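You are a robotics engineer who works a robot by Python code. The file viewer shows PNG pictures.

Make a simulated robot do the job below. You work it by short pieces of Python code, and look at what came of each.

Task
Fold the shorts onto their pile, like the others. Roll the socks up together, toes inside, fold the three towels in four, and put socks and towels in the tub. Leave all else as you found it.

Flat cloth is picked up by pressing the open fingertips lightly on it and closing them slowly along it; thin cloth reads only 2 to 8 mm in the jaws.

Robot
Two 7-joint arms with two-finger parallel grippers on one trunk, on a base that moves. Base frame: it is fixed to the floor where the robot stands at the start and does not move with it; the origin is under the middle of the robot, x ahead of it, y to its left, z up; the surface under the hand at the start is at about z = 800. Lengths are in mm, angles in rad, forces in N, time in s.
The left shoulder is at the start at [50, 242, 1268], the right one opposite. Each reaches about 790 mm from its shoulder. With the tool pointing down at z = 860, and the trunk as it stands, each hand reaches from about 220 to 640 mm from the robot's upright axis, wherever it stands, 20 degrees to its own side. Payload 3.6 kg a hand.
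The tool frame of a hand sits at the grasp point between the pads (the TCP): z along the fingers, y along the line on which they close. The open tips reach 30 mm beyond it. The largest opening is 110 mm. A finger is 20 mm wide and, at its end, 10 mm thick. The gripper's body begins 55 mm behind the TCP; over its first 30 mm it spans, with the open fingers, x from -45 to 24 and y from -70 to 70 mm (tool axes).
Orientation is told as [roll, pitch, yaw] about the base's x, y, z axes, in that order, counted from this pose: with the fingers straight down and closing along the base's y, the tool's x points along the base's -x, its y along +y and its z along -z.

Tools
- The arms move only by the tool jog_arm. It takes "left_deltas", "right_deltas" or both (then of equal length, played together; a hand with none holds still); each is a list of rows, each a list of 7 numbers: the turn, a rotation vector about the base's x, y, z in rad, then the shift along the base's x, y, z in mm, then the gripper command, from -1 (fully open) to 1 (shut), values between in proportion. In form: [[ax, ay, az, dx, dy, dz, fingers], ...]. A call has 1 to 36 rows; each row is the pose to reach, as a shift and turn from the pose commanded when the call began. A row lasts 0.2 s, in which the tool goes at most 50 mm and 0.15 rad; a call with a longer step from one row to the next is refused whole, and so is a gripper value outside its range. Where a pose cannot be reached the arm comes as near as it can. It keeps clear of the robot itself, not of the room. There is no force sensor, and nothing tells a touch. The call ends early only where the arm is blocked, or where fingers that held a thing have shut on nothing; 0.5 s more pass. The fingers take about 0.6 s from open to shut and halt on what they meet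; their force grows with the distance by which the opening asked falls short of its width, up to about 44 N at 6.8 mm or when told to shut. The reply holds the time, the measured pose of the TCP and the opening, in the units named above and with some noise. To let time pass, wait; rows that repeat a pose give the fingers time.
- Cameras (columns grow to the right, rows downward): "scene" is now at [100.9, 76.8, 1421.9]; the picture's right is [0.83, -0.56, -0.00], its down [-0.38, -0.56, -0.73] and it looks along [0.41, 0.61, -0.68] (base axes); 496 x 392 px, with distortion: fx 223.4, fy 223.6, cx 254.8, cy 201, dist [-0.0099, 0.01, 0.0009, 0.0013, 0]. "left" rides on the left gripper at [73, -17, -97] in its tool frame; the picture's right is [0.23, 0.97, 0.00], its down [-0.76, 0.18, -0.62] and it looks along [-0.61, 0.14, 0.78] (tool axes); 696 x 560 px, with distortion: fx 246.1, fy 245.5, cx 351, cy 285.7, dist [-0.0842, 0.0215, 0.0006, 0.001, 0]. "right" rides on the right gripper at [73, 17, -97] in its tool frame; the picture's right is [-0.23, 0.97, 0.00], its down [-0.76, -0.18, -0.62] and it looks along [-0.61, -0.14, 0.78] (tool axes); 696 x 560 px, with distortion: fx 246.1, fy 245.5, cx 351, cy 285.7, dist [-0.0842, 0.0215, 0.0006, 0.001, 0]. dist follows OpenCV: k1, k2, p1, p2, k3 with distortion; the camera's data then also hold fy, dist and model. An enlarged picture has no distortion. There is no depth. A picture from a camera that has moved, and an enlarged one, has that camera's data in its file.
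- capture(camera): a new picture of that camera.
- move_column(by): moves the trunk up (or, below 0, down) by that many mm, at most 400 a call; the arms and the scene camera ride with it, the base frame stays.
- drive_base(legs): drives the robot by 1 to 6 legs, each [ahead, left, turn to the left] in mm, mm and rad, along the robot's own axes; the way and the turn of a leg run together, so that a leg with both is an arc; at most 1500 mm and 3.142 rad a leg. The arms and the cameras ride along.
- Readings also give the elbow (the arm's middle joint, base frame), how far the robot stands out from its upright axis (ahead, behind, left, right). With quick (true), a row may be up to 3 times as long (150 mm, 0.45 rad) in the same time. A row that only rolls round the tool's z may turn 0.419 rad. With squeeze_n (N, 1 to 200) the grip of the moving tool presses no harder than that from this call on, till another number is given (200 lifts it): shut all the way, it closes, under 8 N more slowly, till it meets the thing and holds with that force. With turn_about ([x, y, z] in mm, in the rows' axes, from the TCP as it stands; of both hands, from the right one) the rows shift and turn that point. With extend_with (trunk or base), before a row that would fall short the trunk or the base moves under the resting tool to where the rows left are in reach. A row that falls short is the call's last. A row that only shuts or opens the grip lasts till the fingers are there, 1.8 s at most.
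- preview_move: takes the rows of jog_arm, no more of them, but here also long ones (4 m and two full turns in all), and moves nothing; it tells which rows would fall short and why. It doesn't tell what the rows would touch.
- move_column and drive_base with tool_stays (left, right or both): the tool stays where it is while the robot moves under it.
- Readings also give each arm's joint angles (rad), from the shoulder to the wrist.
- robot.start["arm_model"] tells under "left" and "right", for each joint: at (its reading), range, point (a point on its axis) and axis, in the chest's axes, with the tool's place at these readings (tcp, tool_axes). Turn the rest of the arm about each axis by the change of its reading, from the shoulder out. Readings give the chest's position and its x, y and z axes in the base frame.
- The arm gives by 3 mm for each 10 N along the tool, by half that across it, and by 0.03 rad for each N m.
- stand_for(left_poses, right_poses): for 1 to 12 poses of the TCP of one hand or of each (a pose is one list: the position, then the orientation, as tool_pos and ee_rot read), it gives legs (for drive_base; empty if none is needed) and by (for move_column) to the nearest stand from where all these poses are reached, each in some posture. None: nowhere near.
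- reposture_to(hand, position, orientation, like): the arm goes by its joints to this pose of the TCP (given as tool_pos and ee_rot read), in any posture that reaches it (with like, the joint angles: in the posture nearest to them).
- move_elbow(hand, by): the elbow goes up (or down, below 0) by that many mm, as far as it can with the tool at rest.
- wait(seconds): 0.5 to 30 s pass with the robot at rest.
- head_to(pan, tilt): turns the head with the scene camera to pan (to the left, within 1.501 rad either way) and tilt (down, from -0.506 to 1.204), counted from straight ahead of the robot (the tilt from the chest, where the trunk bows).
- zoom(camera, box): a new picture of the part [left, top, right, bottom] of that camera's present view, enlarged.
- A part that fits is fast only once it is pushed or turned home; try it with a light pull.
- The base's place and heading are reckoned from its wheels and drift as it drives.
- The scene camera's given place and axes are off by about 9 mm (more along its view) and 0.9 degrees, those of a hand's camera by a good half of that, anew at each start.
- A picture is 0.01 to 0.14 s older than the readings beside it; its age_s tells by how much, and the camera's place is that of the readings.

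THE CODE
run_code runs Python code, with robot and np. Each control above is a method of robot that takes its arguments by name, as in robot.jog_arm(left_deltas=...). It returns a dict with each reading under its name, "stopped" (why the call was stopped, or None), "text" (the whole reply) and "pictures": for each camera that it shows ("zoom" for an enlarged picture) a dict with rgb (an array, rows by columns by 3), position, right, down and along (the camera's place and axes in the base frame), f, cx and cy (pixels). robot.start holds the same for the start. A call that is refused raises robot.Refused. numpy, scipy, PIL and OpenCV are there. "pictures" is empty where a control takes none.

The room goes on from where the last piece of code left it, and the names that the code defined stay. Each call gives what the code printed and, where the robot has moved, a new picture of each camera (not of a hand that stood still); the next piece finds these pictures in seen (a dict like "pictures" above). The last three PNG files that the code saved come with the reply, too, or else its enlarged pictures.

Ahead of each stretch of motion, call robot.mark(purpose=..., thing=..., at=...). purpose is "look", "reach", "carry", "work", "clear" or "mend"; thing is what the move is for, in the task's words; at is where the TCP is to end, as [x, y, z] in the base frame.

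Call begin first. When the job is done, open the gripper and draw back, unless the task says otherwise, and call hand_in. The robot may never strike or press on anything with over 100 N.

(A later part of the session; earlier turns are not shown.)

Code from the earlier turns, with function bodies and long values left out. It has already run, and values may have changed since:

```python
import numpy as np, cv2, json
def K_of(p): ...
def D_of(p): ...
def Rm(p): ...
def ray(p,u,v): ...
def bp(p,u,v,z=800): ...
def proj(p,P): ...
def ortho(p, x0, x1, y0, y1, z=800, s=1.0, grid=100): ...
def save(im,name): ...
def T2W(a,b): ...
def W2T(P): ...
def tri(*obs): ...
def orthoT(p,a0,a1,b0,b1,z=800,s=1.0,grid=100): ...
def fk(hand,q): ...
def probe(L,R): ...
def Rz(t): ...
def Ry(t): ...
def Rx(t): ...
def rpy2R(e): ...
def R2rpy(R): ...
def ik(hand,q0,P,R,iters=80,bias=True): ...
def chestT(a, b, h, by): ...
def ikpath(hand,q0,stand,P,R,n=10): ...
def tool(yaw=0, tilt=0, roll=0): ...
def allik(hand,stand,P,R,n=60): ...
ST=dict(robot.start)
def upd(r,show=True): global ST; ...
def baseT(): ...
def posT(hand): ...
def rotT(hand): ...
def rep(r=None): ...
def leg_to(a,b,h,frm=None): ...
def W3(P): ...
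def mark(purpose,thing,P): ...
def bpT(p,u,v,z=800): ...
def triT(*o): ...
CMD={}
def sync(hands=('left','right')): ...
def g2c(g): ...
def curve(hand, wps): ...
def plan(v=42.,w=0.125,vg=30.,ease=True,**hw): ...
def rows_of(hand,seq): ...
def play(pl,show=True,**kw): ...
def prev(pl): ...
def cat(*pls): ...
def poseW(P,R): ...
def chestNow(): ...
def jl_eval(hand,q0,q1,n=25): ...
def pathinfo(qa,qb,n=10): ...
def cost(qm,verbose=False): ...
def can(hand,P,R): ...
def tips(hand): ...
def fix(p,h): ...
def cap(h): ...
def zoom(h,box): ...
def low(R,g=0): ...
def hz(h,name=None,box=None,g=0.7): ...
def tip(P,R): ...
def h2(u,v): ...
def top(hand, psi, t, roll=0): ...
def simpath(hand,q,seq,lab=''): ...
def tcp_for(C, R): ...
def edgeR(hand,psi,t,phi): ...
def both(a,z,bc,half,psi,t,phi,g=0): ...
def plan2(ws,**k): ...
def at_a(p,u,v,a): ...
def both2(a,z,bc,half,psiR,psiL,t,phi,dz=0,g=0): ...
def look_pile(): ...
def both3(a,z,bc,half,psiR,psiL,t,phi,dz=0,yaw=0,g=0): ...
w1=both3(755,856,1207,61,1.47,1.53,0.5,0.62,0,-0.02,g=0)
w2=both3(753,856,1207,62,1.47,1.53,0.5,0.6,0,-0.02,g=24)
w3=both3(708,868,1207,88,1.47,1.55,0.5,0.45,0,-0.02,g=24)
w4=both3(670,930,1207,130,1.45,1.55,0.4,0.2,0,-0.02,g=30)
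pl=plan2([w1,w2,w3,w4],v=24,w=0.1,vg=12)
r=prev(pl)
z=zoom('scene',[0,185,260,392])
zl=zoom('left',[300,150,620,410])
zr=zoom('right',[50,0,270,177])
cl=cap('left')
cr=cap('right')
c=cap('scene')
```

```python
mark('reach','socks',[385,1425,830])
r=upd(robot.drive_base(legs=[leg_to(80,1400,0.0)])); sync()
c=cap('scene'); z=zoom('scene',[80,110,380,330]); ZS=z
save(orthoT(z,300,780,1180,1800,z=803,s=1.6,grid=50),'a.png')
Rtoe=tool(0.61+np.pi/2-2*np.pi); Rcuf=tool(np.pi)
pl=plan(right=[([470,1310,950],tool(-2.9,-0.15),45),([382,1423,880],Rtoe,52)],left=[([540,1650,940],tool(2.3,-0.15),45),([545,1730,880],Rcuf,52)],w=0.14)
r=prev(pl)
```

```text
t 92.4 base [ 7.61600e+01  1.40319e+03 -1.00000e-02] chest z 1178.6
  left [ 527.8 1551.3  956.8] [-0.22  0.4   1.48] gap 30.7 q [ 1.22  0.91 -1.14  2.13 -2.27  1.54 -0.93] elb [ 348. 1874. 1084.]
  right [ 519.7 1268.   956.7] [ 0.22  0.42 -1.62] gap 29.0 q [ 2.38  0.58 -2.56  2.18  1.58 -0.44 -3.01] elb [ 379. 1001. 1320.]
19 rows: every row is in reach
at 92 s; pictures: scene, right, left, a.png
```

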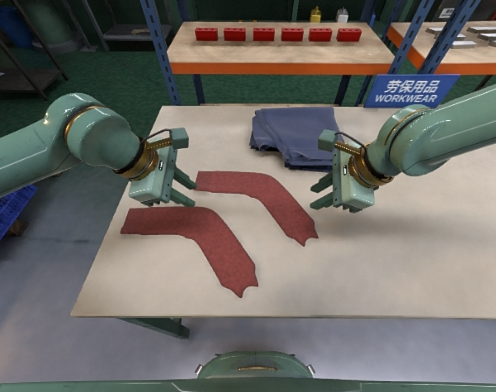

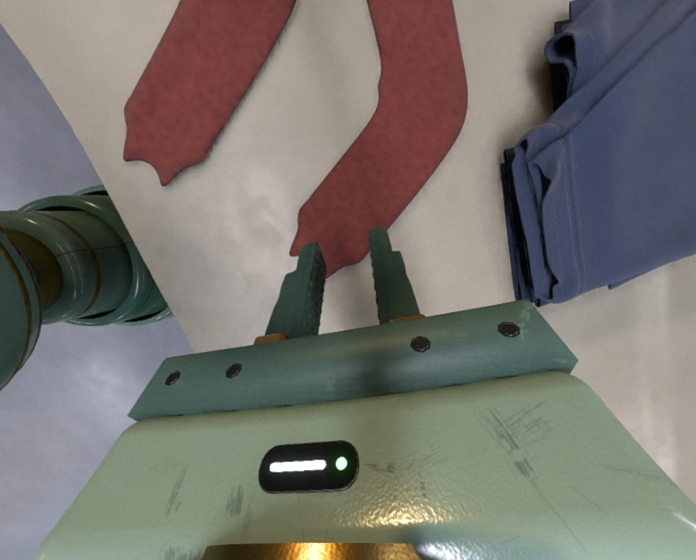

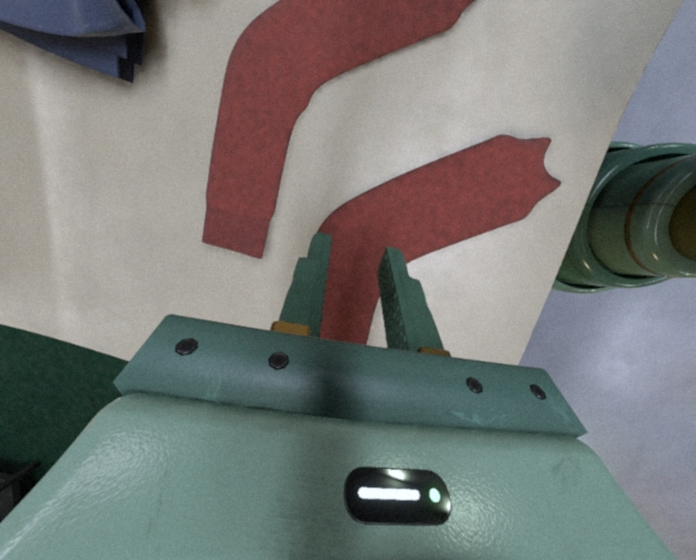

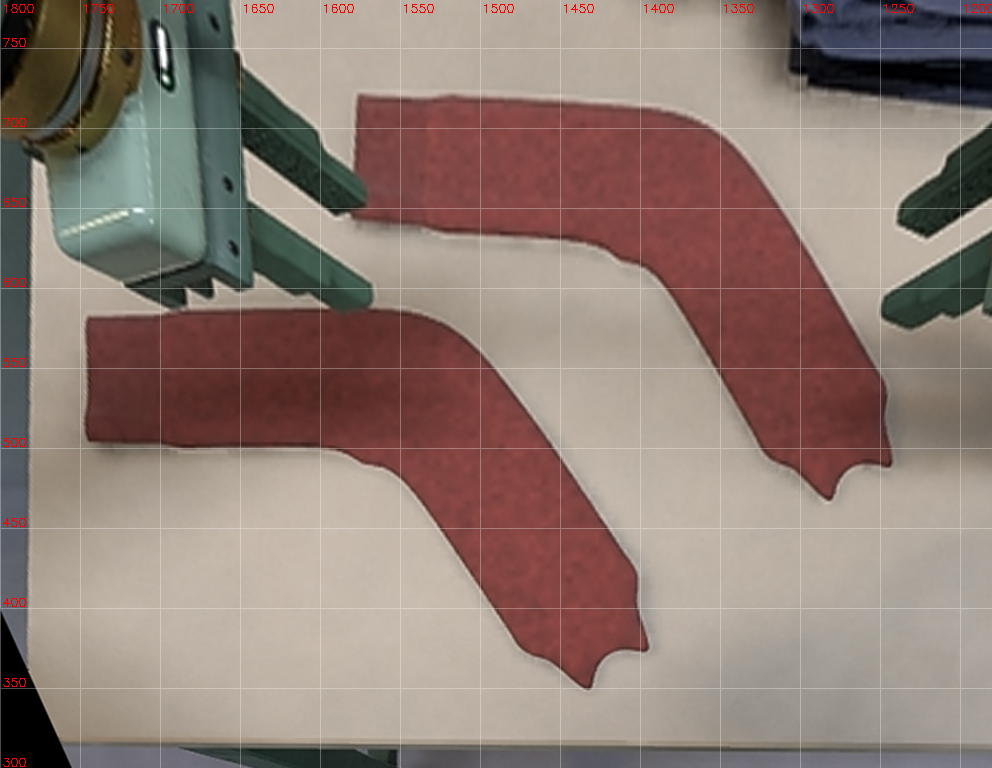

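```python
cl=cap('left'); cr=cap('right')
print(triT((cr,124,160),(cl,561,184)),triT((cr,164,186),(cl,551,139)))
print('Fcuff',bpT(cl,202,241,803),bpT(cl,262,258,803),'Ftoe',bpT(cr,290,255,802))
save(orthoT(cl,300,780,1180,1800,z=803,s=1.6,grid=50),'a.png'); CL6=cl; CR6=cr
mark('reach','socks',[385,1428,830])
play(pl)
cl=cap('left'); cr=cap('right')
save(orthoT(cl,450,750,1500,1800,z=803,s=2.5,grid=50),'b.png');save(orthoT(cr,300,600,1220,1560,z=803,s=2.5,grid=50),'c.png')
```

```text
(array([ 350.7, 1435.3,  799.4]), array([1., 1.])) (array([ 376.6, 1397.5,  800.4]), array([1.7, 1.7]))
Fcuff [ 726.  1577.1  803. ] [ 646.6 1581.2  803. ] Ftoe [ 473.1 1283.   802. ]
t 96.6 base [ 7.61600e+01  1.40319e+03 -1.00000e-02] chest z 1180.6
  left [ 544.6 1729.7  879.9] [0.   0.   3.14] gap 49.9 q [ 1.1   1.04 -1.12  1.83 -2.48  1.88  0.12] elb [ 309. 1900. 1083.]
  right [ 381.6 1423.3  879.5] [0.   0.01 2.18] gap 51.0 q [ 2.11 -0.15 -2.24  2.04  1.89 -0.89  0.06] elb [ 440. 1230. 1277.]
  err right [-0.4  0.3 -0.5] 0.006
  err left [-0.4 -0.3 -0.1] 0.006
at 97 s; pictures: scene, right, left, a.png, b.png, c.png
```

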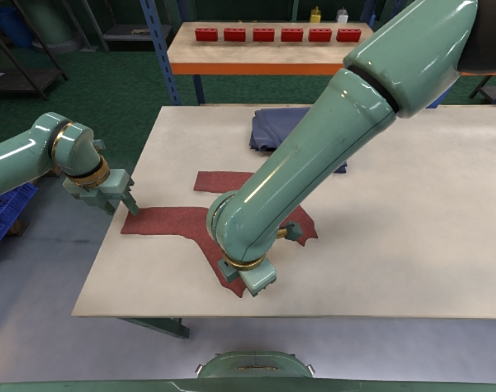

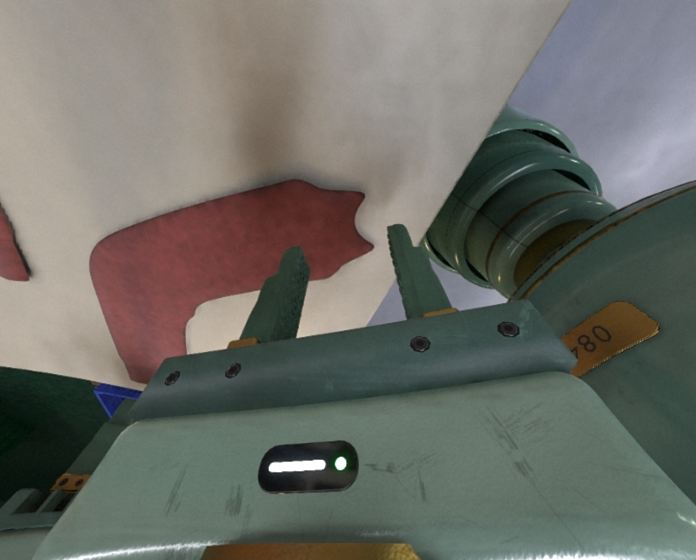

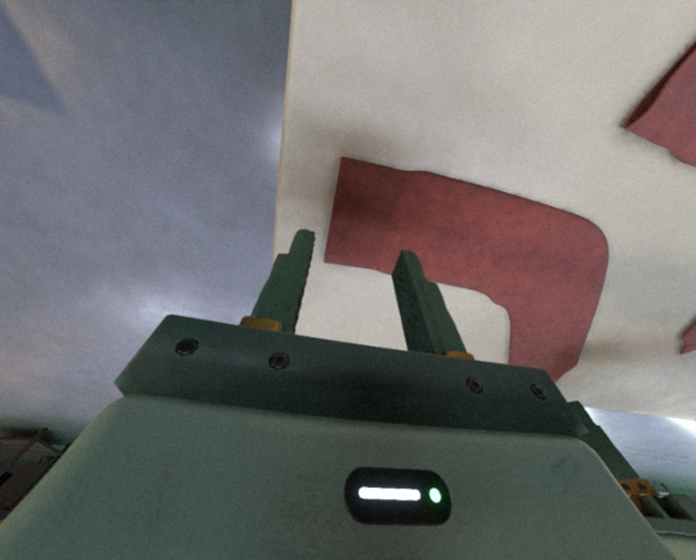

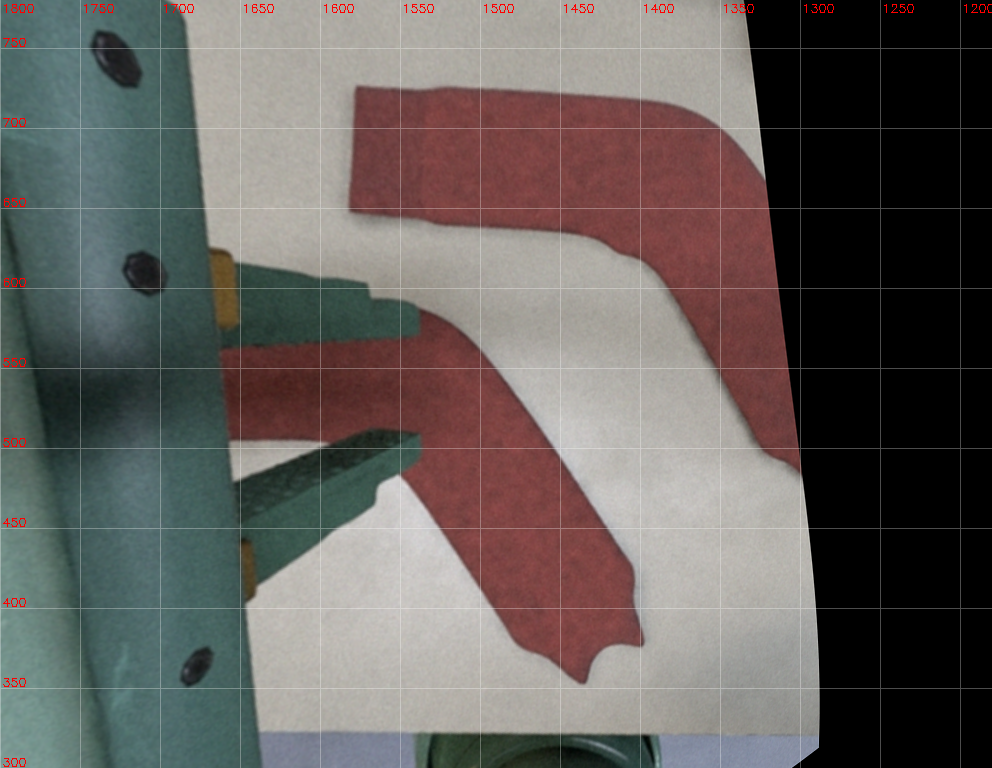

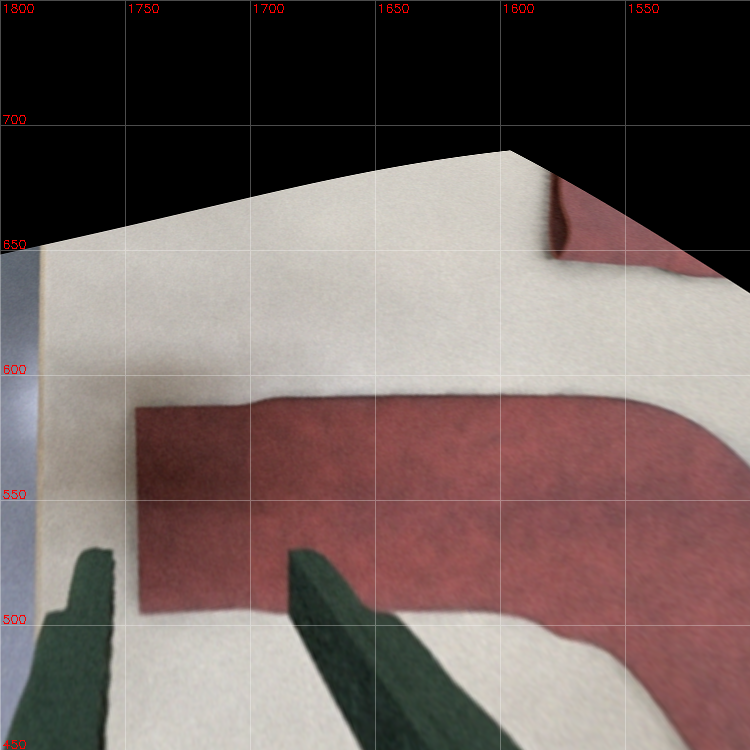

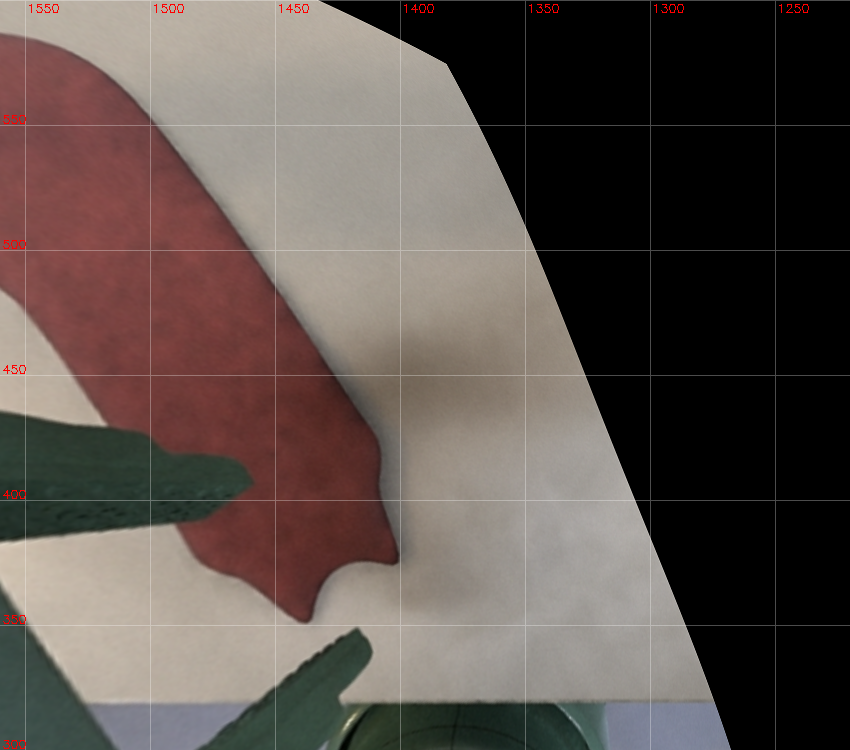

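```python
def pinch(spec,gap=48,out=7,shift=12,z=800.5,dry=False,look=True,vg=7):
    # spec: hand -> (edge point E, inward unit u, R)
    d={};cl_={}
    for h,(E,u,R) in spec.items():
        u=np.r_[u[:2],0]/np.linalg.norm(u[:2]); C=np.array([E[0],E[1],z])+(gap/2-out)*u
        d[h]=[(tcp_for(C+[0,0,22],R),R,gap),(tcp_for(C,R),R,gap)]; cl_[h]=[(tcp_for(C+shift*u+[0,0,0.5],R),R,0)]
    pl=plan(v=20,**d); r=prev(pl)
    if 'every row' not in r['text'] or dry: return False
    play(pl)
    pl=plan(vg=vg,ease=False,**cl_); pl=cat(pl,{h:[pl[h][-1]] for h in pl}); play(pl)
    if look:
        for h in spec: hz(h)
    return True
uF=np.array([0.819,0.574])
pinch({'right':([372,1425],uF,tool(2.18,0,-0.06)),'left':([546,1745],np.array([0,-1.]),tool(np.pi,0,0.06))})
```

```text
4 rows: every row is in reach
t 97.6 base [ 7.61600e+01  1.40319e+03 -1.00000e-02] chest z 1179.3
  left [ 545.9 1729.8  833.1] [0.06 0.   3.14] gap 49.9 q [ 0.99  1.02 -1.08  1.74 -2.44  1.73  0.12] elb [ 304. 1895. 1061.]
  right [ 384.6 1433.2  833.1] [-0.06  0.    2.18] gap 47.8 q [ 1.9  -0.13 -2.24  1.97  1.65 -1.02  0.22] elb [ 456. 1223. 1210.]
  err right [ 0.2 -0.5  2.7] 0.004
  err left [-0.1  0.1  2.7] 0.004
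t 99.3 base [ 7.61600e+01  1.40319e+03 -1.00000e-02] chest z 1179.0
  left [ 546.2 1718.2  833. ] [ 0.06 -0.   -3.14] gap 5.2 q [ 1.    0.99 -1.09  1.75 -2.45  1.74  0.15] elb [ 309. 1891. 1058.]
  right [ 393.3 1440.1  833.1] [-0.07  0.    2.18] gap 2.9 q [ 1.89 -0.13 -2.23  1.94  1.67 -1.02  0.19] elb [ 457. 1224. 1209.]
  err right [-0.9 -0.5  2.2] 0.007
  err left [0.2 0.4 2.1] 0.004
at 99 s; pictures: scene, right, left, right_z.png, left_z.png
```

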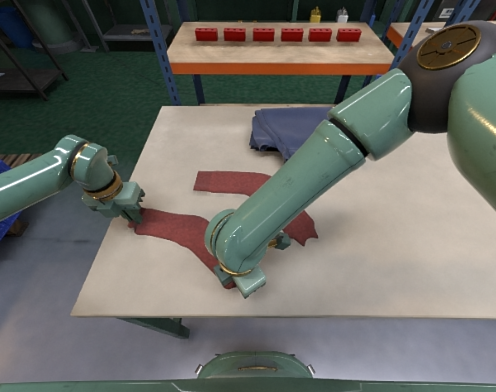

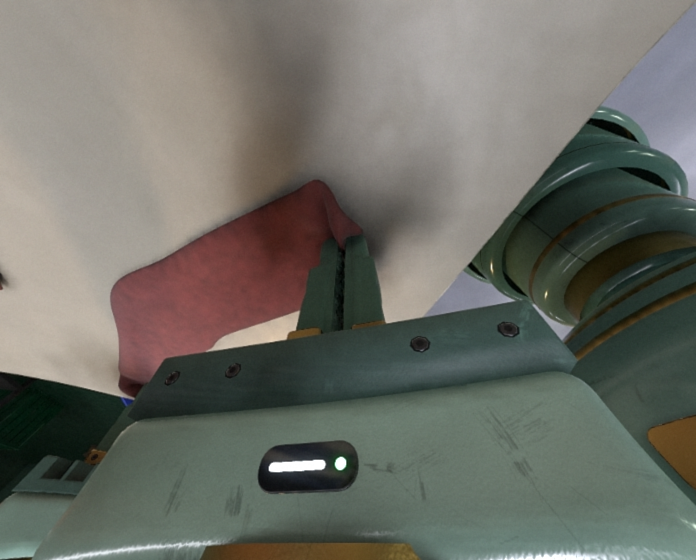

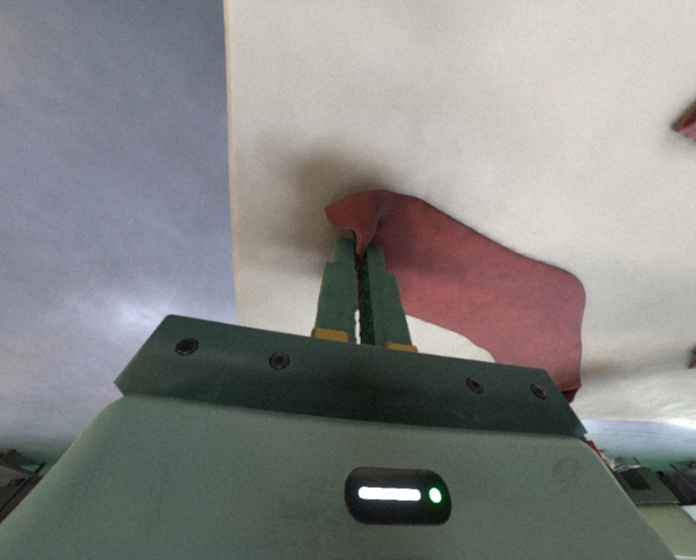

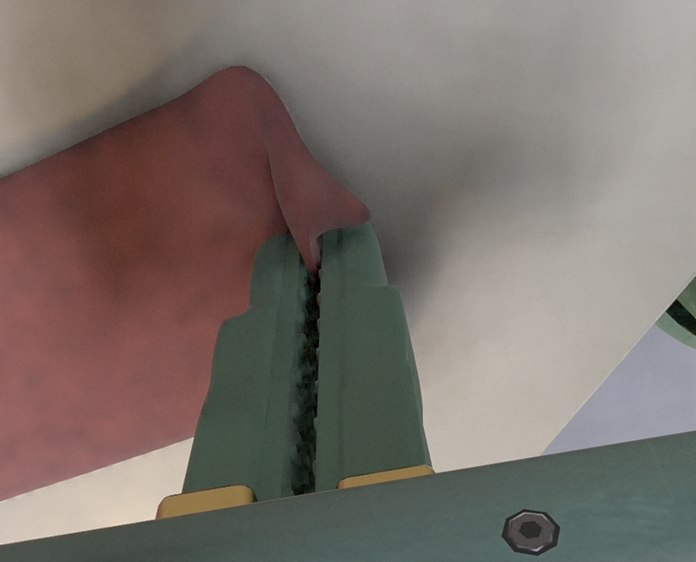

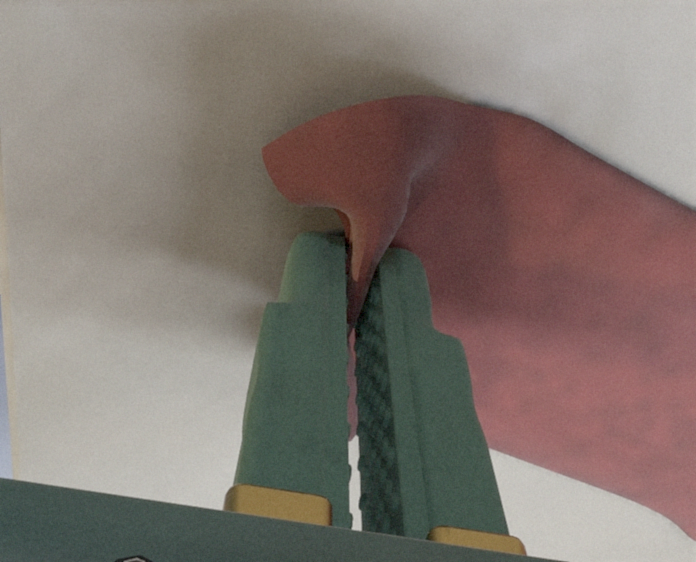

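```python
mark('carry','socks',[524,1287,842])
n_=np.array([0.845,-0.535,0])
tR=np.array([524,1287,842.]); tL=np.array([684,1539,842.])
RRs=tool(2.11); RLs=tool(np.pi-0.06)
PR=CMD['right'][0].copy(); PL=CMD['left'][0].copy()
pl=plan(right=[(PR+25*n_+[4,6,70],tool(2.18),0),(tR+30*n_+[0,0,110],RRs,0)],left=[(PL+25*n_+[-4,-6,70],tool(np.pi),0),(tL+30*n_+[0,0,110],RLs,0)],v=32)
r=prev(pl)
if 'every row' in r['text']: play(pl)
```

```text
11 rows: every row is in reach
t 102.6 base [ 7.61600e+01  1.40319e+03 -1.00000e-02] chest z 1178.8
  left [ 709.4 1523.3  952.5] [-0.    0.    3.08] gap 3.2 q [ 1.58  0.2  -1.37  0.88 -2.44  1.97 -0.05] elb [ 463. 1678. 1137.]
  right [ 549.9 1270.7  952.1] [0.   0.   2.11] gap 2.9 q [ 2.09  0.47 -2.15  1.82  2.18 -1.31 -0.56] elb [ 426. 1040. 1264.]
  err right [ 0.6 -0.3  0.1] 0.006
  err left [0.  0.4 0.5] 0.006
at 103 s; pictures: scene, right, left
```

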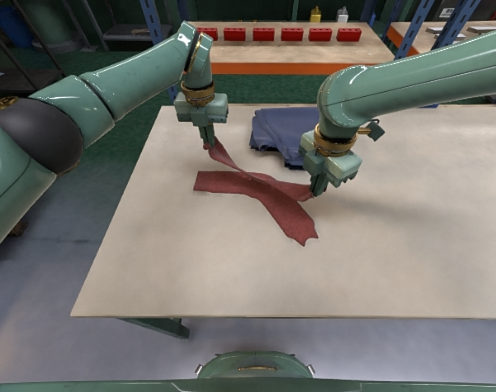

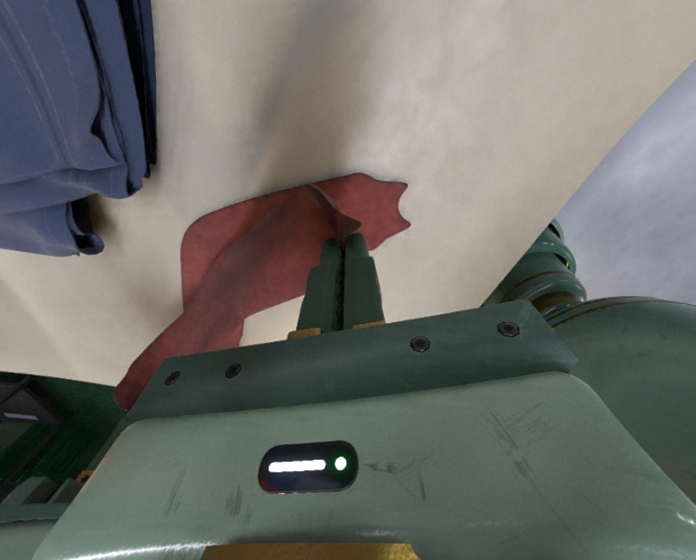

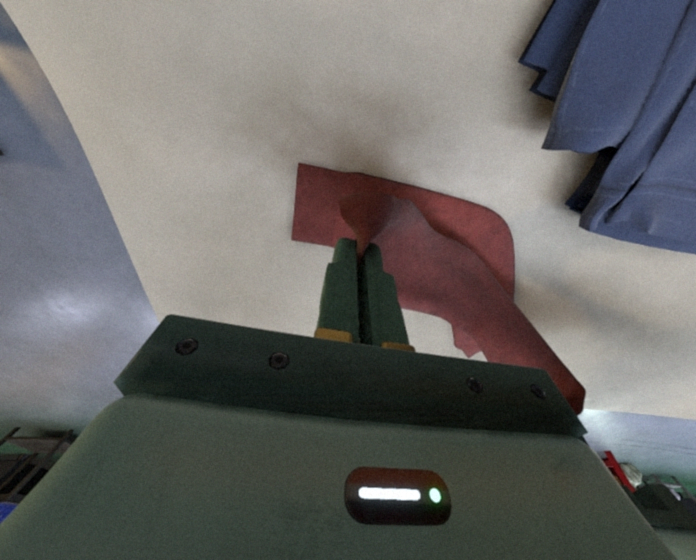

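```python
def zs(box,name='a.png',g=0.7,cam='scene',up=2):
    z=zoom(cam,box); im=np.clip((z['rgb']/255.)**g*255,0,255).astype(np.uint8); save(cv2.resize(im,None,fx=up,fy=up,interpolation=cv2.INTER_CUBIC),name); return z
z=zs([180,120,340,250]); zr=hz('right',box=[110,150,430,410]); zl=hz('left',box=[280,150,600,410])
```

```text
at 103 s; pictures: a.png, right_z.png, left_z.png
```

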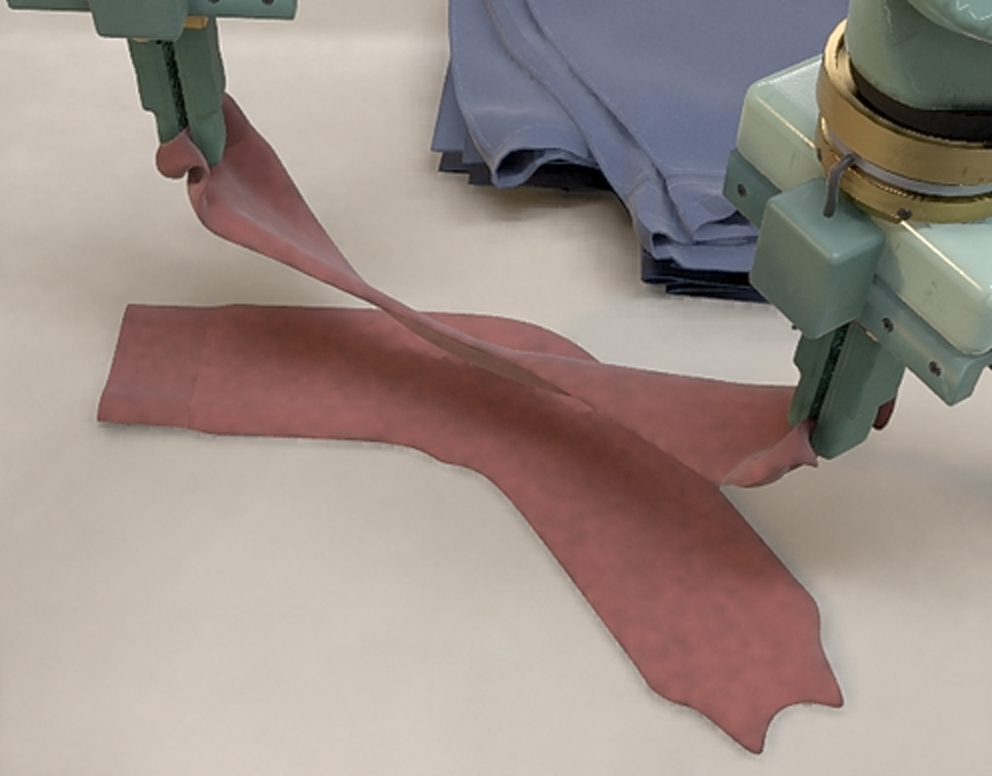

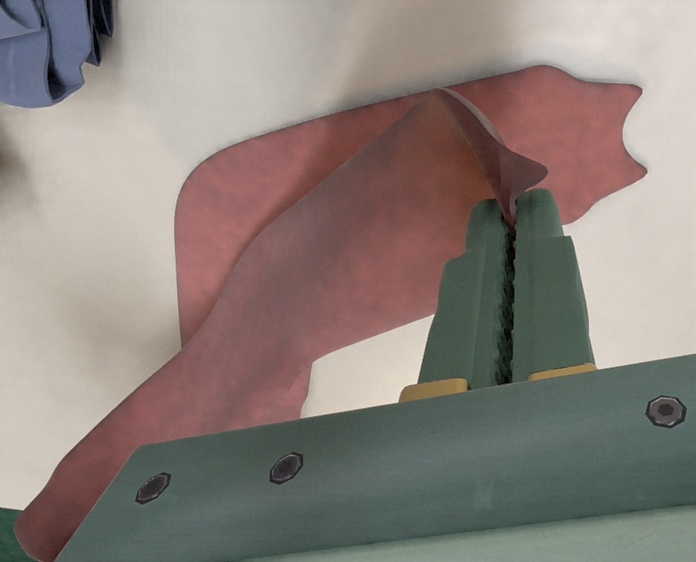

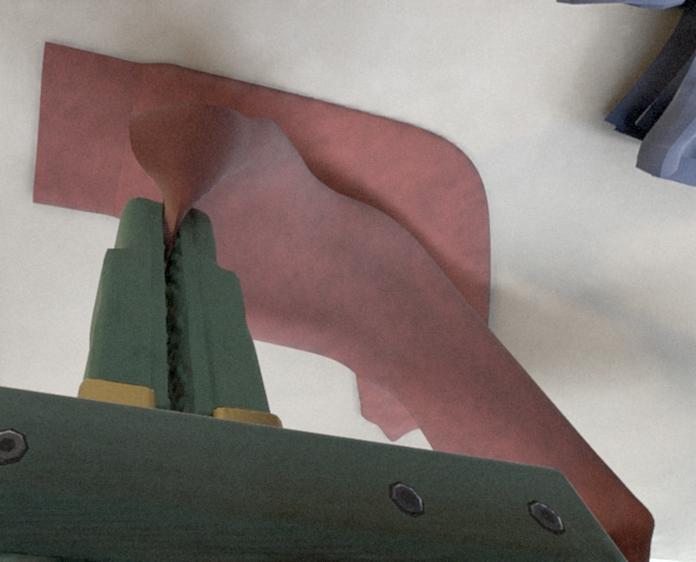

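```python
print(triT((zr,255,235),(zl,405,228)))
mark('carry','socks',[524,1287,842])
pl=plan(right=[(tR+48*n_+[0,0,82],RRs,0),(tR+20*n_+[0,0,35],RRs,0),(tR+[0,0,1],RRs,0)],left=[(tL+48*n_+[0,0,82],RLs,0),(tL+20*n_+[0,0,35],RLs,0),(tL+[0,0,1],RLs,0)],v=22)
r=prev(pl)
if 'every row' in r['text']:
    play(pl); z=zs([180,140,340,270]); save(orthoT(z,420,780,1180,1650,z=806,s=2,grid=50),'b.png')
```

```text
(array([ 669.1, 1379.6,  817.4]), array([2., 2.]))
7 rows: every row is in reach
t 104.6 base [ 7.61600e+01  1.40319e+03 -1.00000e-02] chest z 1178.6
  left [ 683.4 1539.3  843.7] [-0.    0.    3.08] gap 3.2 q [ 1.37  0.28 -1.36  0.98 -2.47  1.77  0.08] elb [ 445. 1701. 1073.]
  right [ 524.6 1287.   843.3] [0.   0.   2.11] gap 2.9 q [ 1.87  0.39 -2.23  1.8   1.88 -1.12 -0.44] elb [ 448. 1064. 1200.]
  err right [ 0.6 -0.   0.3] 0.005
  err left [-0.6  0.3  0.7] 0.004
at 105 s; pictures: scene, right, left, a.png, b.png
```

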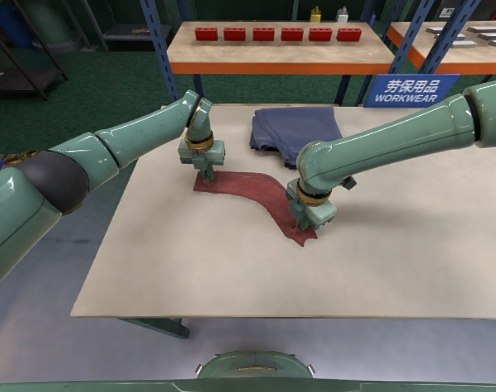

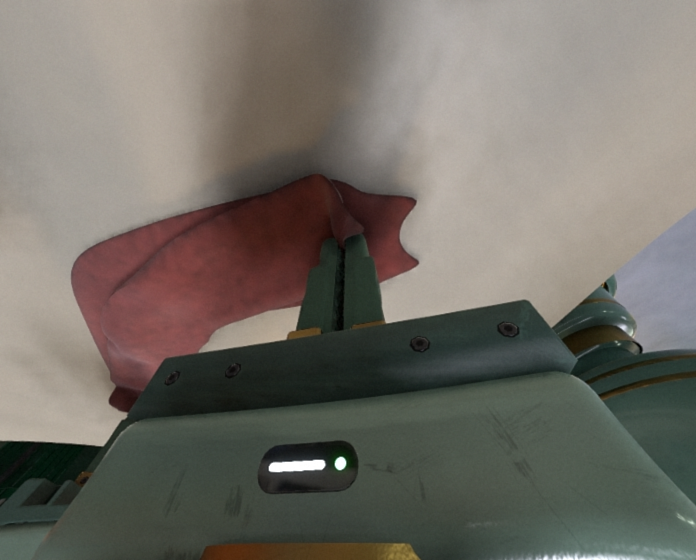

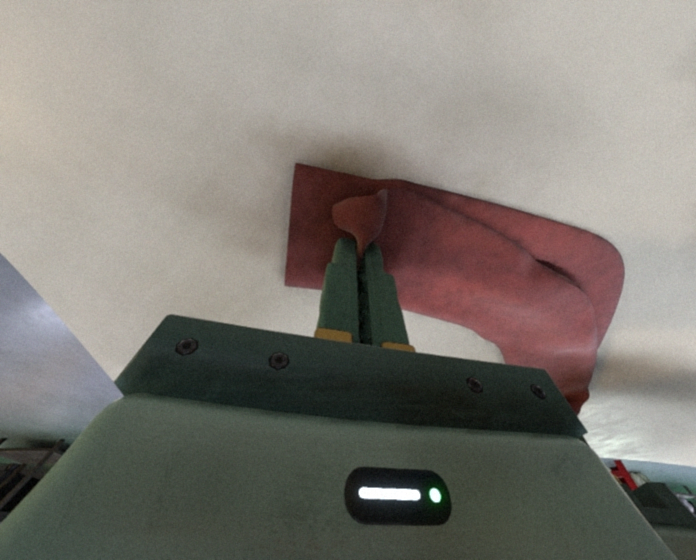

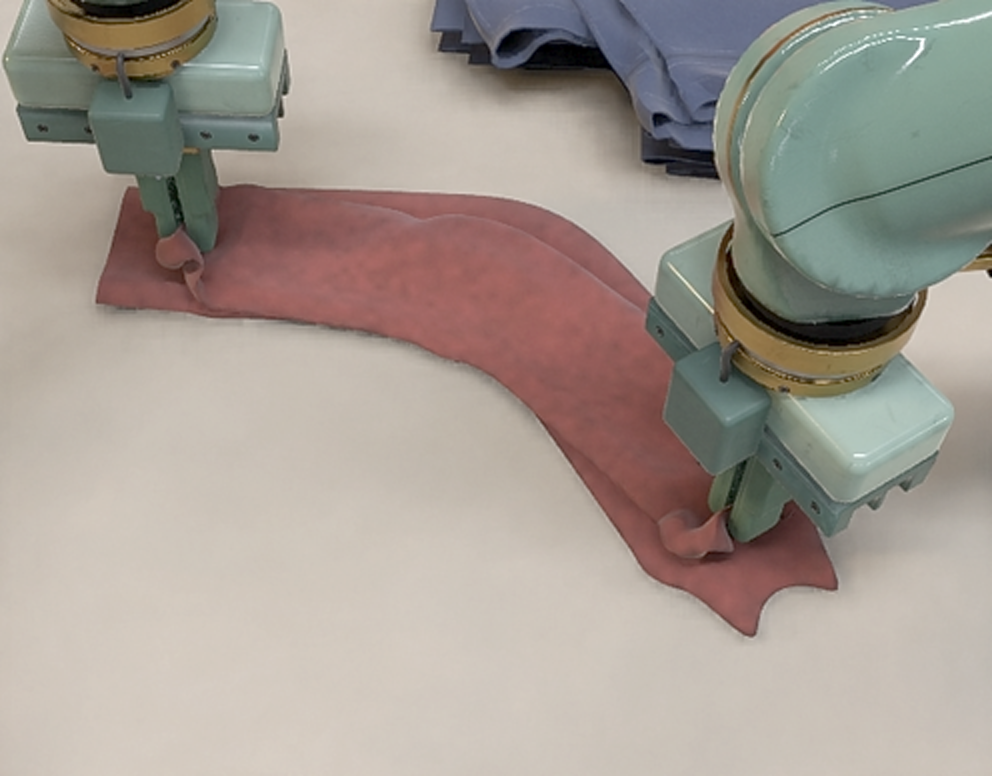

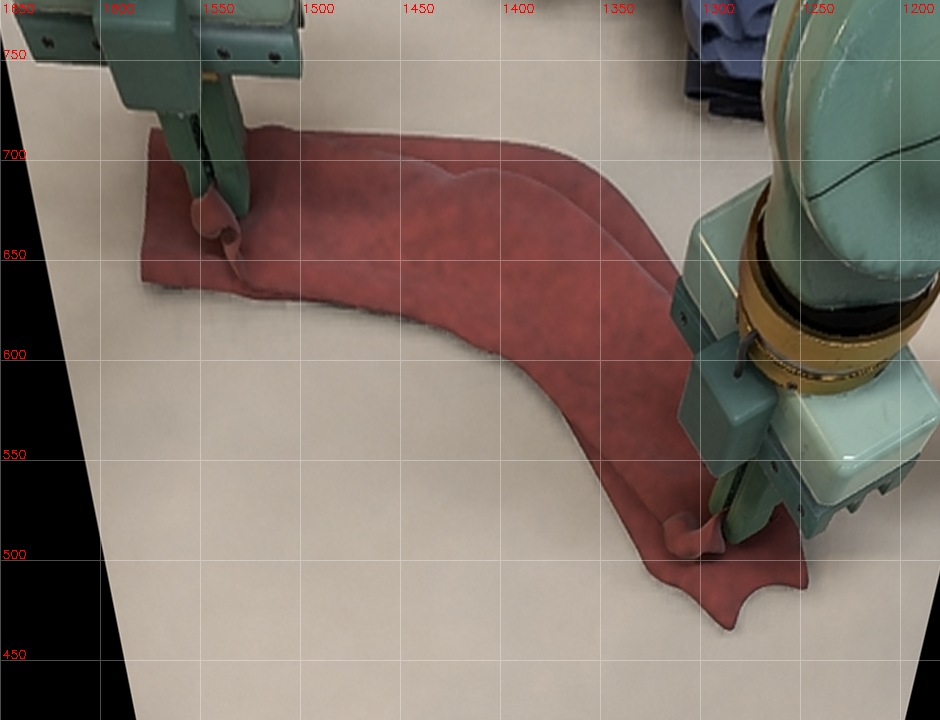

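```python
from scipy.optimize import least_squares
Cc,c0=chestNow()
def fkT(hand,q):
    p,r,pts,axs=fk(hand,q); return Cc@p+c0,Cc@r,pts@Cc.T+c0,axs@Cc.T
def straight(P,pitch,x0=(0.4,0.5,-1.0,1.5)):
    def f(x):
        p,r,_,_=fkT('left',np.r_[x,0,0,0]); return np.r_[p-P,300*(r[2,2]+np.sin(pitch))]
    o=least_squares(f,x0); return o.x,np.abs(o.fun).max()
for P in ([560,1315,920],[590,1335,920],[620,1360,920],[650,1420,920]):
  for pitch in (0,0.2):
    x,e=straight(np.array(P,float),pitch); p,r,pts,axs=fkT('left',np.r_[x,-2.8,0,-2.9]); p2,r2,_,_=fkT('left',np.r_[x,0,0,0]); p3,_,_,_=fkT('left',np.r_[x,2.8,0,2.9])
    print(P,pitch,x.round(2),round(e,2),'head',np.degrees(np.arctan2(r[1,2],r[0,2])).round(),'camdir',r[:,0].round(2),'elb',pts[3].round(),'wobble',(p-p2).round(1),(p3-p2).round(1),axs[4].round(2),axs[6].round(2))
```

```text
[560, 1315, 920] 0 [ 0.79  0.4  -1.21  1.69] 0.0 head -65.0 camdir [ 0.13  0.06 -0.99] elb [ 340. 1740.  942.] wobble [-0.1 -0.1 -0.1] [-0.  -0.  -0.2] [-0.42  0.91 -0.  ] [-0.42  0.91 -0.  ]
[560, 1315, 920] 0.2 [ 1.2   0.46 -1.61  1.69] 0.0 head -74.0 camdir [ 0.4   0.3  -0.87] elb [ 408. 1756. 1029.] wobble [-0.1  0.  -0.2] [ 0.   0.  -0.2] [-0.27  0.94  0.2 ] [-0.27  0.94  0.2 ]
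[590, 1335, 920] 0 [ 0.78  0.41 -1.16  1.65] 0.0 head -61.0 camdir [ 0.12  0.07 -0.99] elb [ 339. 1742.  942.] wobble [-0.1 -0.1 -0.1] [-0.  -0.  -0.2] [-0.49  0.87 -0.  ] [-0.49  0.87 -0.  ]
[590, 1335, 920] 0.2 [ 1.19  0.49 -1.57  1.65] 0.0 head -70.0 camdir [ 0.38  0.33 -0.86] elb [ 405. 1763. 1029.] wobble [-0.1  0.  -0.2] [ 0.   0.  -0.2] [-0.34  0.92  0.2 ] [-0.34  0.92  0.2 ]
[620, 1360, 920] 0 [ 0.77  0.41 -1.09  1.61] 0.0 head -56.0 camdir [ 0.12  0.08 -0.99] elb [ 337. 1746.  942.] wobble [-0.1 -0.1 -0.1] [-0.  -0.  -0.2] [-0.56  0.83 -0.  ] [-0.56  0.83 -0.  ]
[620, 1360, 920] 0.2 [ 1.18  0.52 -1.52  1.61] 0.0 head -65.0 camdir [ 0.36  0.36 -0.86] elb [ 401. 1772. 1028.] wobble [-0.1 -0.  -0.2] [ 0.   0.  -0.2] [-0.41  0.89  0.2 ] [-0.41  0.89  0.2 ]
[650, 1420, 920] 0 [ 0.72  0.49 -0.98  1.61] 0.0 head -49.0 camdir [ 0.11  0.09 -0.99] elb [ 322. 1769.  942.] wobble [-0.1 -0.1 -0.1] [-0.  -0.  -0.2] [-0.65  0.76 -0.  ] [-0.65  0.76 -0.  ]
[650, 1420, 920] 0.2 [ 1.14  0.62 -1.44  1.61] 0.0 head -58.0 camdir [ 0.31  0.4  -0.86] elb [ 382. 1802. 1028.] wobble [-0.1 -0.  -0.2] [ 0.   0.  -0.2] [-0.52  0.83  0.2 ] [-0.52  0.83  0.2 ]
at 105 s; pictures: none, as the robot has not moved
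```

```python
mark('clear','socks',[660,1600,960])
uF2=np.array([0.857,0.515,0])
PR=CMD['right'][0].copy(); PL=CMD['left'][0].copy()
Rt=tool(2.11,0,-0.08)
pl=plan(right=[(PR-8*uF2,None,26),(PR-32*uF2+[0,0,2],Rt,44),(PR-34*uF2+[0,0,12],Rt,44)],left=[(PL+[0,6,0],None,26),(PL+[0,42,2],None,30),(PL+[-30,50,110],None,44)],v=26,vg=13)
r=prev(pl)
if 'every row' in r['text']:
    play(pl); z=zs([180,140,340,270]); cr=cap('right'); save(orthoT(cr,420,680,1180,1480,z=804,s=3,grid=50),'b.png')
```

```text
9 rows: every row is in reach
t 107.8 base [ 7.61600e+01  1.40319e+03 -1.00000e-02] chest z 1178.8
  left [ 652.7 1589.6  953.9] [-0.    0.    3.08] gap 42.6 q [ 1.54  0.54 -1.38  1.37 -2.41  2.    0.09] elb [ 434. 1779. 1131.]
  right [ 495.2 1269.4  855.1] [-0.08  0.    2.11] gap 43.5 q [ 1.85  0.54 -2.18  2.02  1.66 -1.16 -0.28] elb [ 429. 1019. 1195.]
  err right [ 0.3 -0.1  0.1] 0.004
  err left [-1.3  0.6  0.9] 0.007
at 108 s; pictures: scene, right, left, a.png, b.png
```

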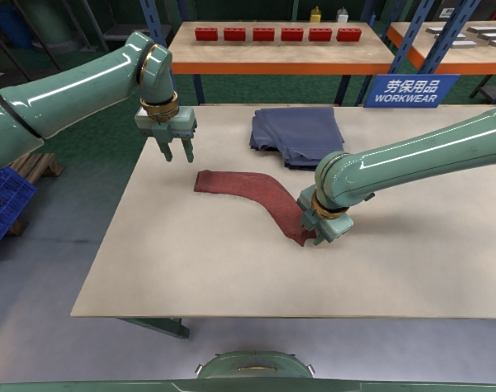

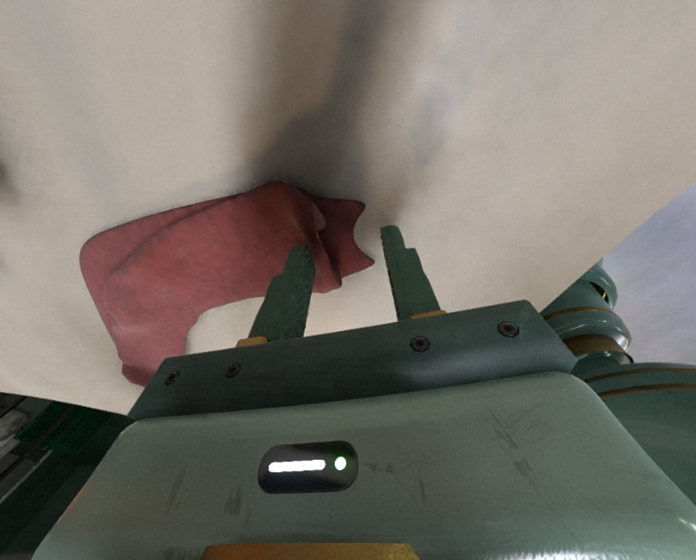

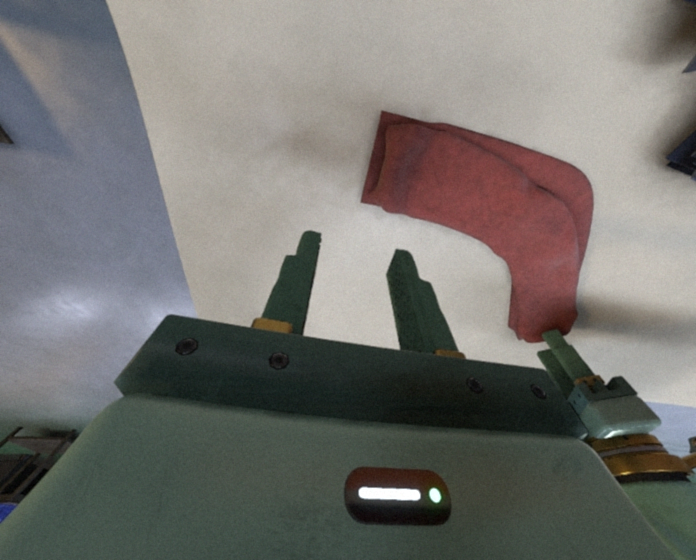

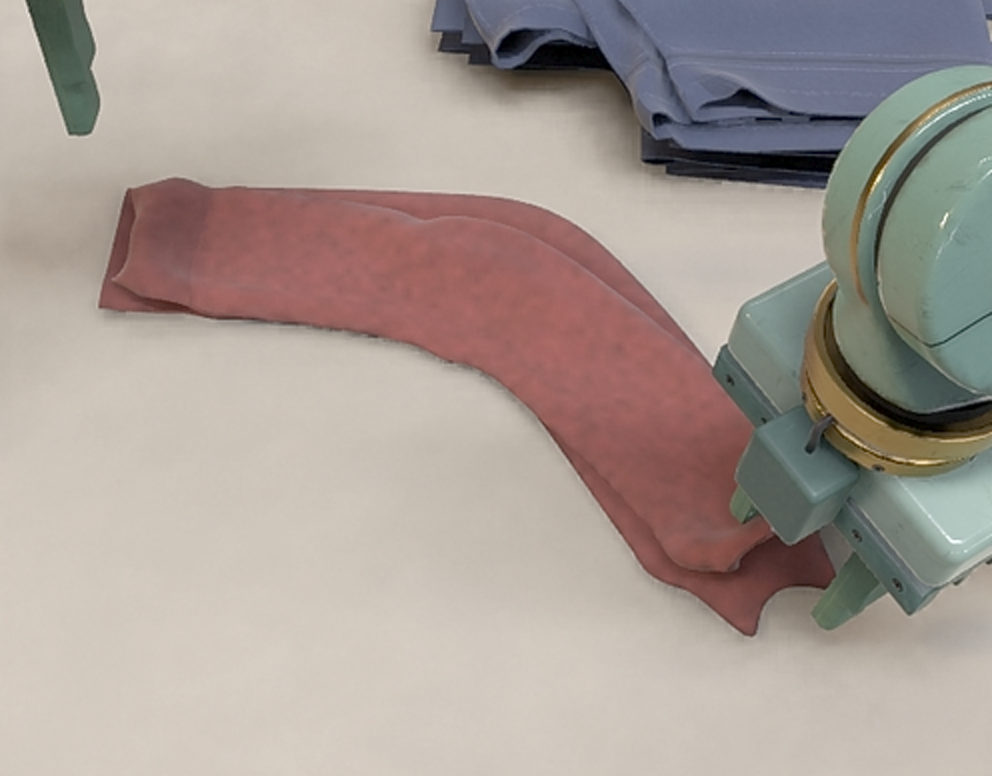

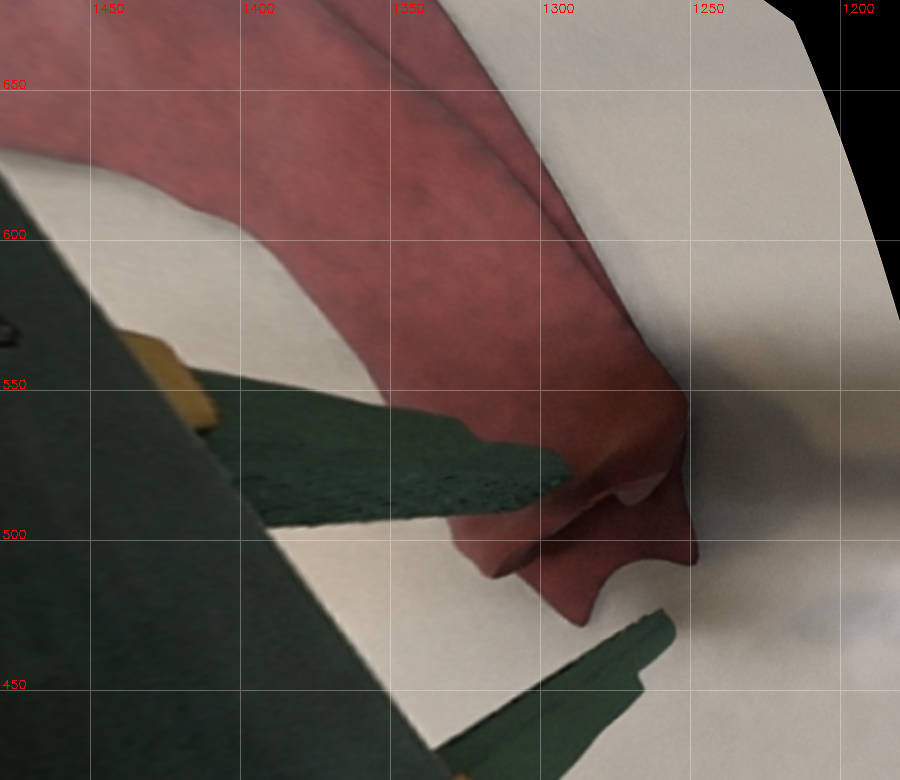

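```python
mark('reach','socks',[515,1285,831])
Rt=tool(2.11,0,-0.1)
C=np.array([491,1271,801.])+(46/2-7)*uF2
pl=plan(right=[(tcp_for(C+[0,0,20],Rt),Rt,46),(tcp_for(C,Rt),Rt,46)],v=16); play(pl)
pl=plan(right=[(tcp_for(C+13*uF2+[0,0,0.5],Rt),Rt,0)],vg=7,ease=False); pl=cat(pl,{h:[pl[h][-1]] for h in pl}); play(pl)
hz('right');
```

```text
t 108.9 base [ 7.61600e+01  1.40319e+03 -1.00000e-02] chest z 1179.0
  left [ 652.6 1589.4  953.9] [-0.    0.    3.08] gap 42.6 q [ 1.54  0.54 -1.38  1.37 -2.41  2.    0.09] elb [ 434. 1779. 1131.]
  right [ 502.6 1277.3  834.3] [-0.09  0.    2.11] gap 46.4 q [ 1.79  0.51 -2.17  1.96  1.61 -1.13 -0.28] elb [ 434. 1029. 1178.]
  err right [ 0.4 -0.4  3.4] 0.007
t 110.6 base [ 7.61600e+01  1.40319e+03 -1.00000e-02] chest z 1178.8
  left [ 652.6 1589.4  953.8] [-0.    0.    3.08] gap 42.6 q [ 1.54  0.54 -1.38  1.37 -2.41  2.    0.09] elb [ 434. 1779. 1131.]
  right [ 513.  1284.4  834.5] [-0.1   0.    2.11] gap 4.6 q [ 1.78  0.48 -2.16  1.91  1.63 -1.13 -0.3 ] elb [ 437. 1035. 1177.]
  err right [-0.3 -0.   3.1] 0.004
at 111 s; pictures: scene, right, right_z.png
```

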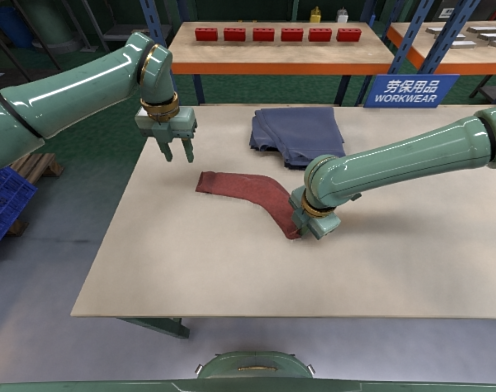

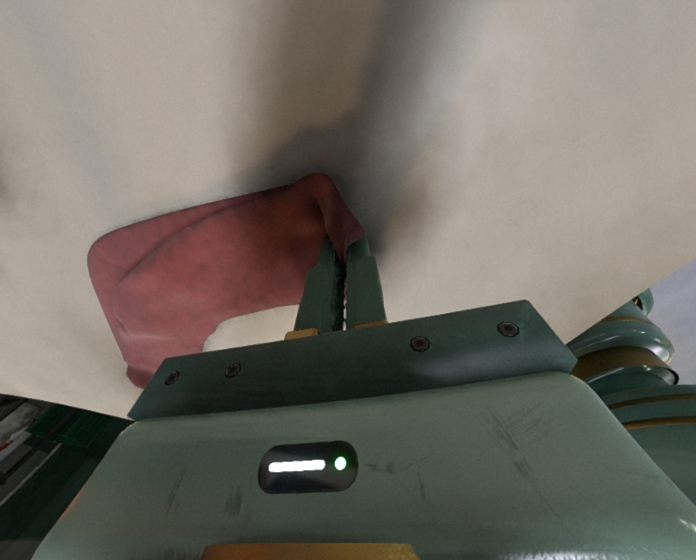

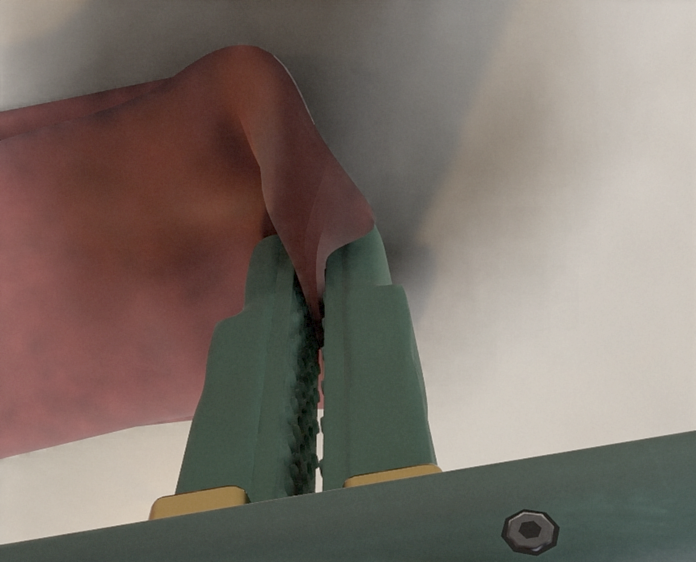

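```python
def jawroll(x,j5):
    # j7 that makes the jaws close level, camera down
    f=lambda j7: fkT('left',np.r_[x,j5,0,j7[0]])[1][2,1]
    return least_squares(f,[-2.8]).x[0]
Cc,c0=chestNow()
xp,e=straight(np.array([548,1425,975.]),0); j7=jawroll(xp,-2.74); qp=np.r_[xp,-2.74,0,j7]
Pp,Rp,pts,_=fkT('left',qp); print(qp.round(2),Pp,Rp.round(2),pts[3])
xg,e=straight(np.array([598,1347,920.]),0); j7=jawroll(xg,-2.74); qg=np.r_[xg,-2.74,0,j7]
Pg,Rg,pts,_=fkT('left',qg); print(qg.round(2),Pg,Rg.round(2),pts[3])
print(jl_eval('left',np.array(ST['left_joint angles']),qp))
mark('reach','socks',Pg)
p_,o_=poseW(Pp,Rp)
r=upd(robot.reposture_to(hand='left',position=p_,orientation=o_,like=[float(v) for v in qp])); sync(['left'])
```

```text
[ 0.82  0.77 -1.17  2.01 -2.74  0.   -2.64] [ 547.87851243 1424.93929068  974.85542654] [[ 0.    0.89  0.45]
 [-0.    0.45 -0.89]
 [-1.    0.    0.  ]] [ 313.89547869 1842.36392776  993.02813433]
[ 0.77  0.42 -1.13  1.64 -2.74  0.   -2.82] [ 597.86640614 1346.91969431  919.87307653] [[ 0.    0.86  0.52]
 [ 0.    0.52 -0.86]
 [-1.    0.    0.  ]] [ 335.16520593 1746.70920479  941.7488242 ]
(np.float64(87.79379623891795), np.float64(57.87208425780932), np.float64(993.0281343261315))
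t 114.3 base [ 7.61600e+01  1.40319e+03 -1.00000e-02] chest z 1179.4
  left [ 547.8 1424.9  974.6] [-1.07 -1.57 -0.04] gap 42.6 q [ 0.83  0.78 -1.17  2.   -2.71 -0.   -2.66] elb [ 315. 1843.  994.]
  right [ 513.  1284.5  834.5] [-0.1   0.    2.11] gap 4.6 q [ 1.78  0.48 -2.16  1.91  1.62 -1.13 -0.3 ] elb [ 438. 1036. 1177.]
at 114 s; pictures: scene, left
```

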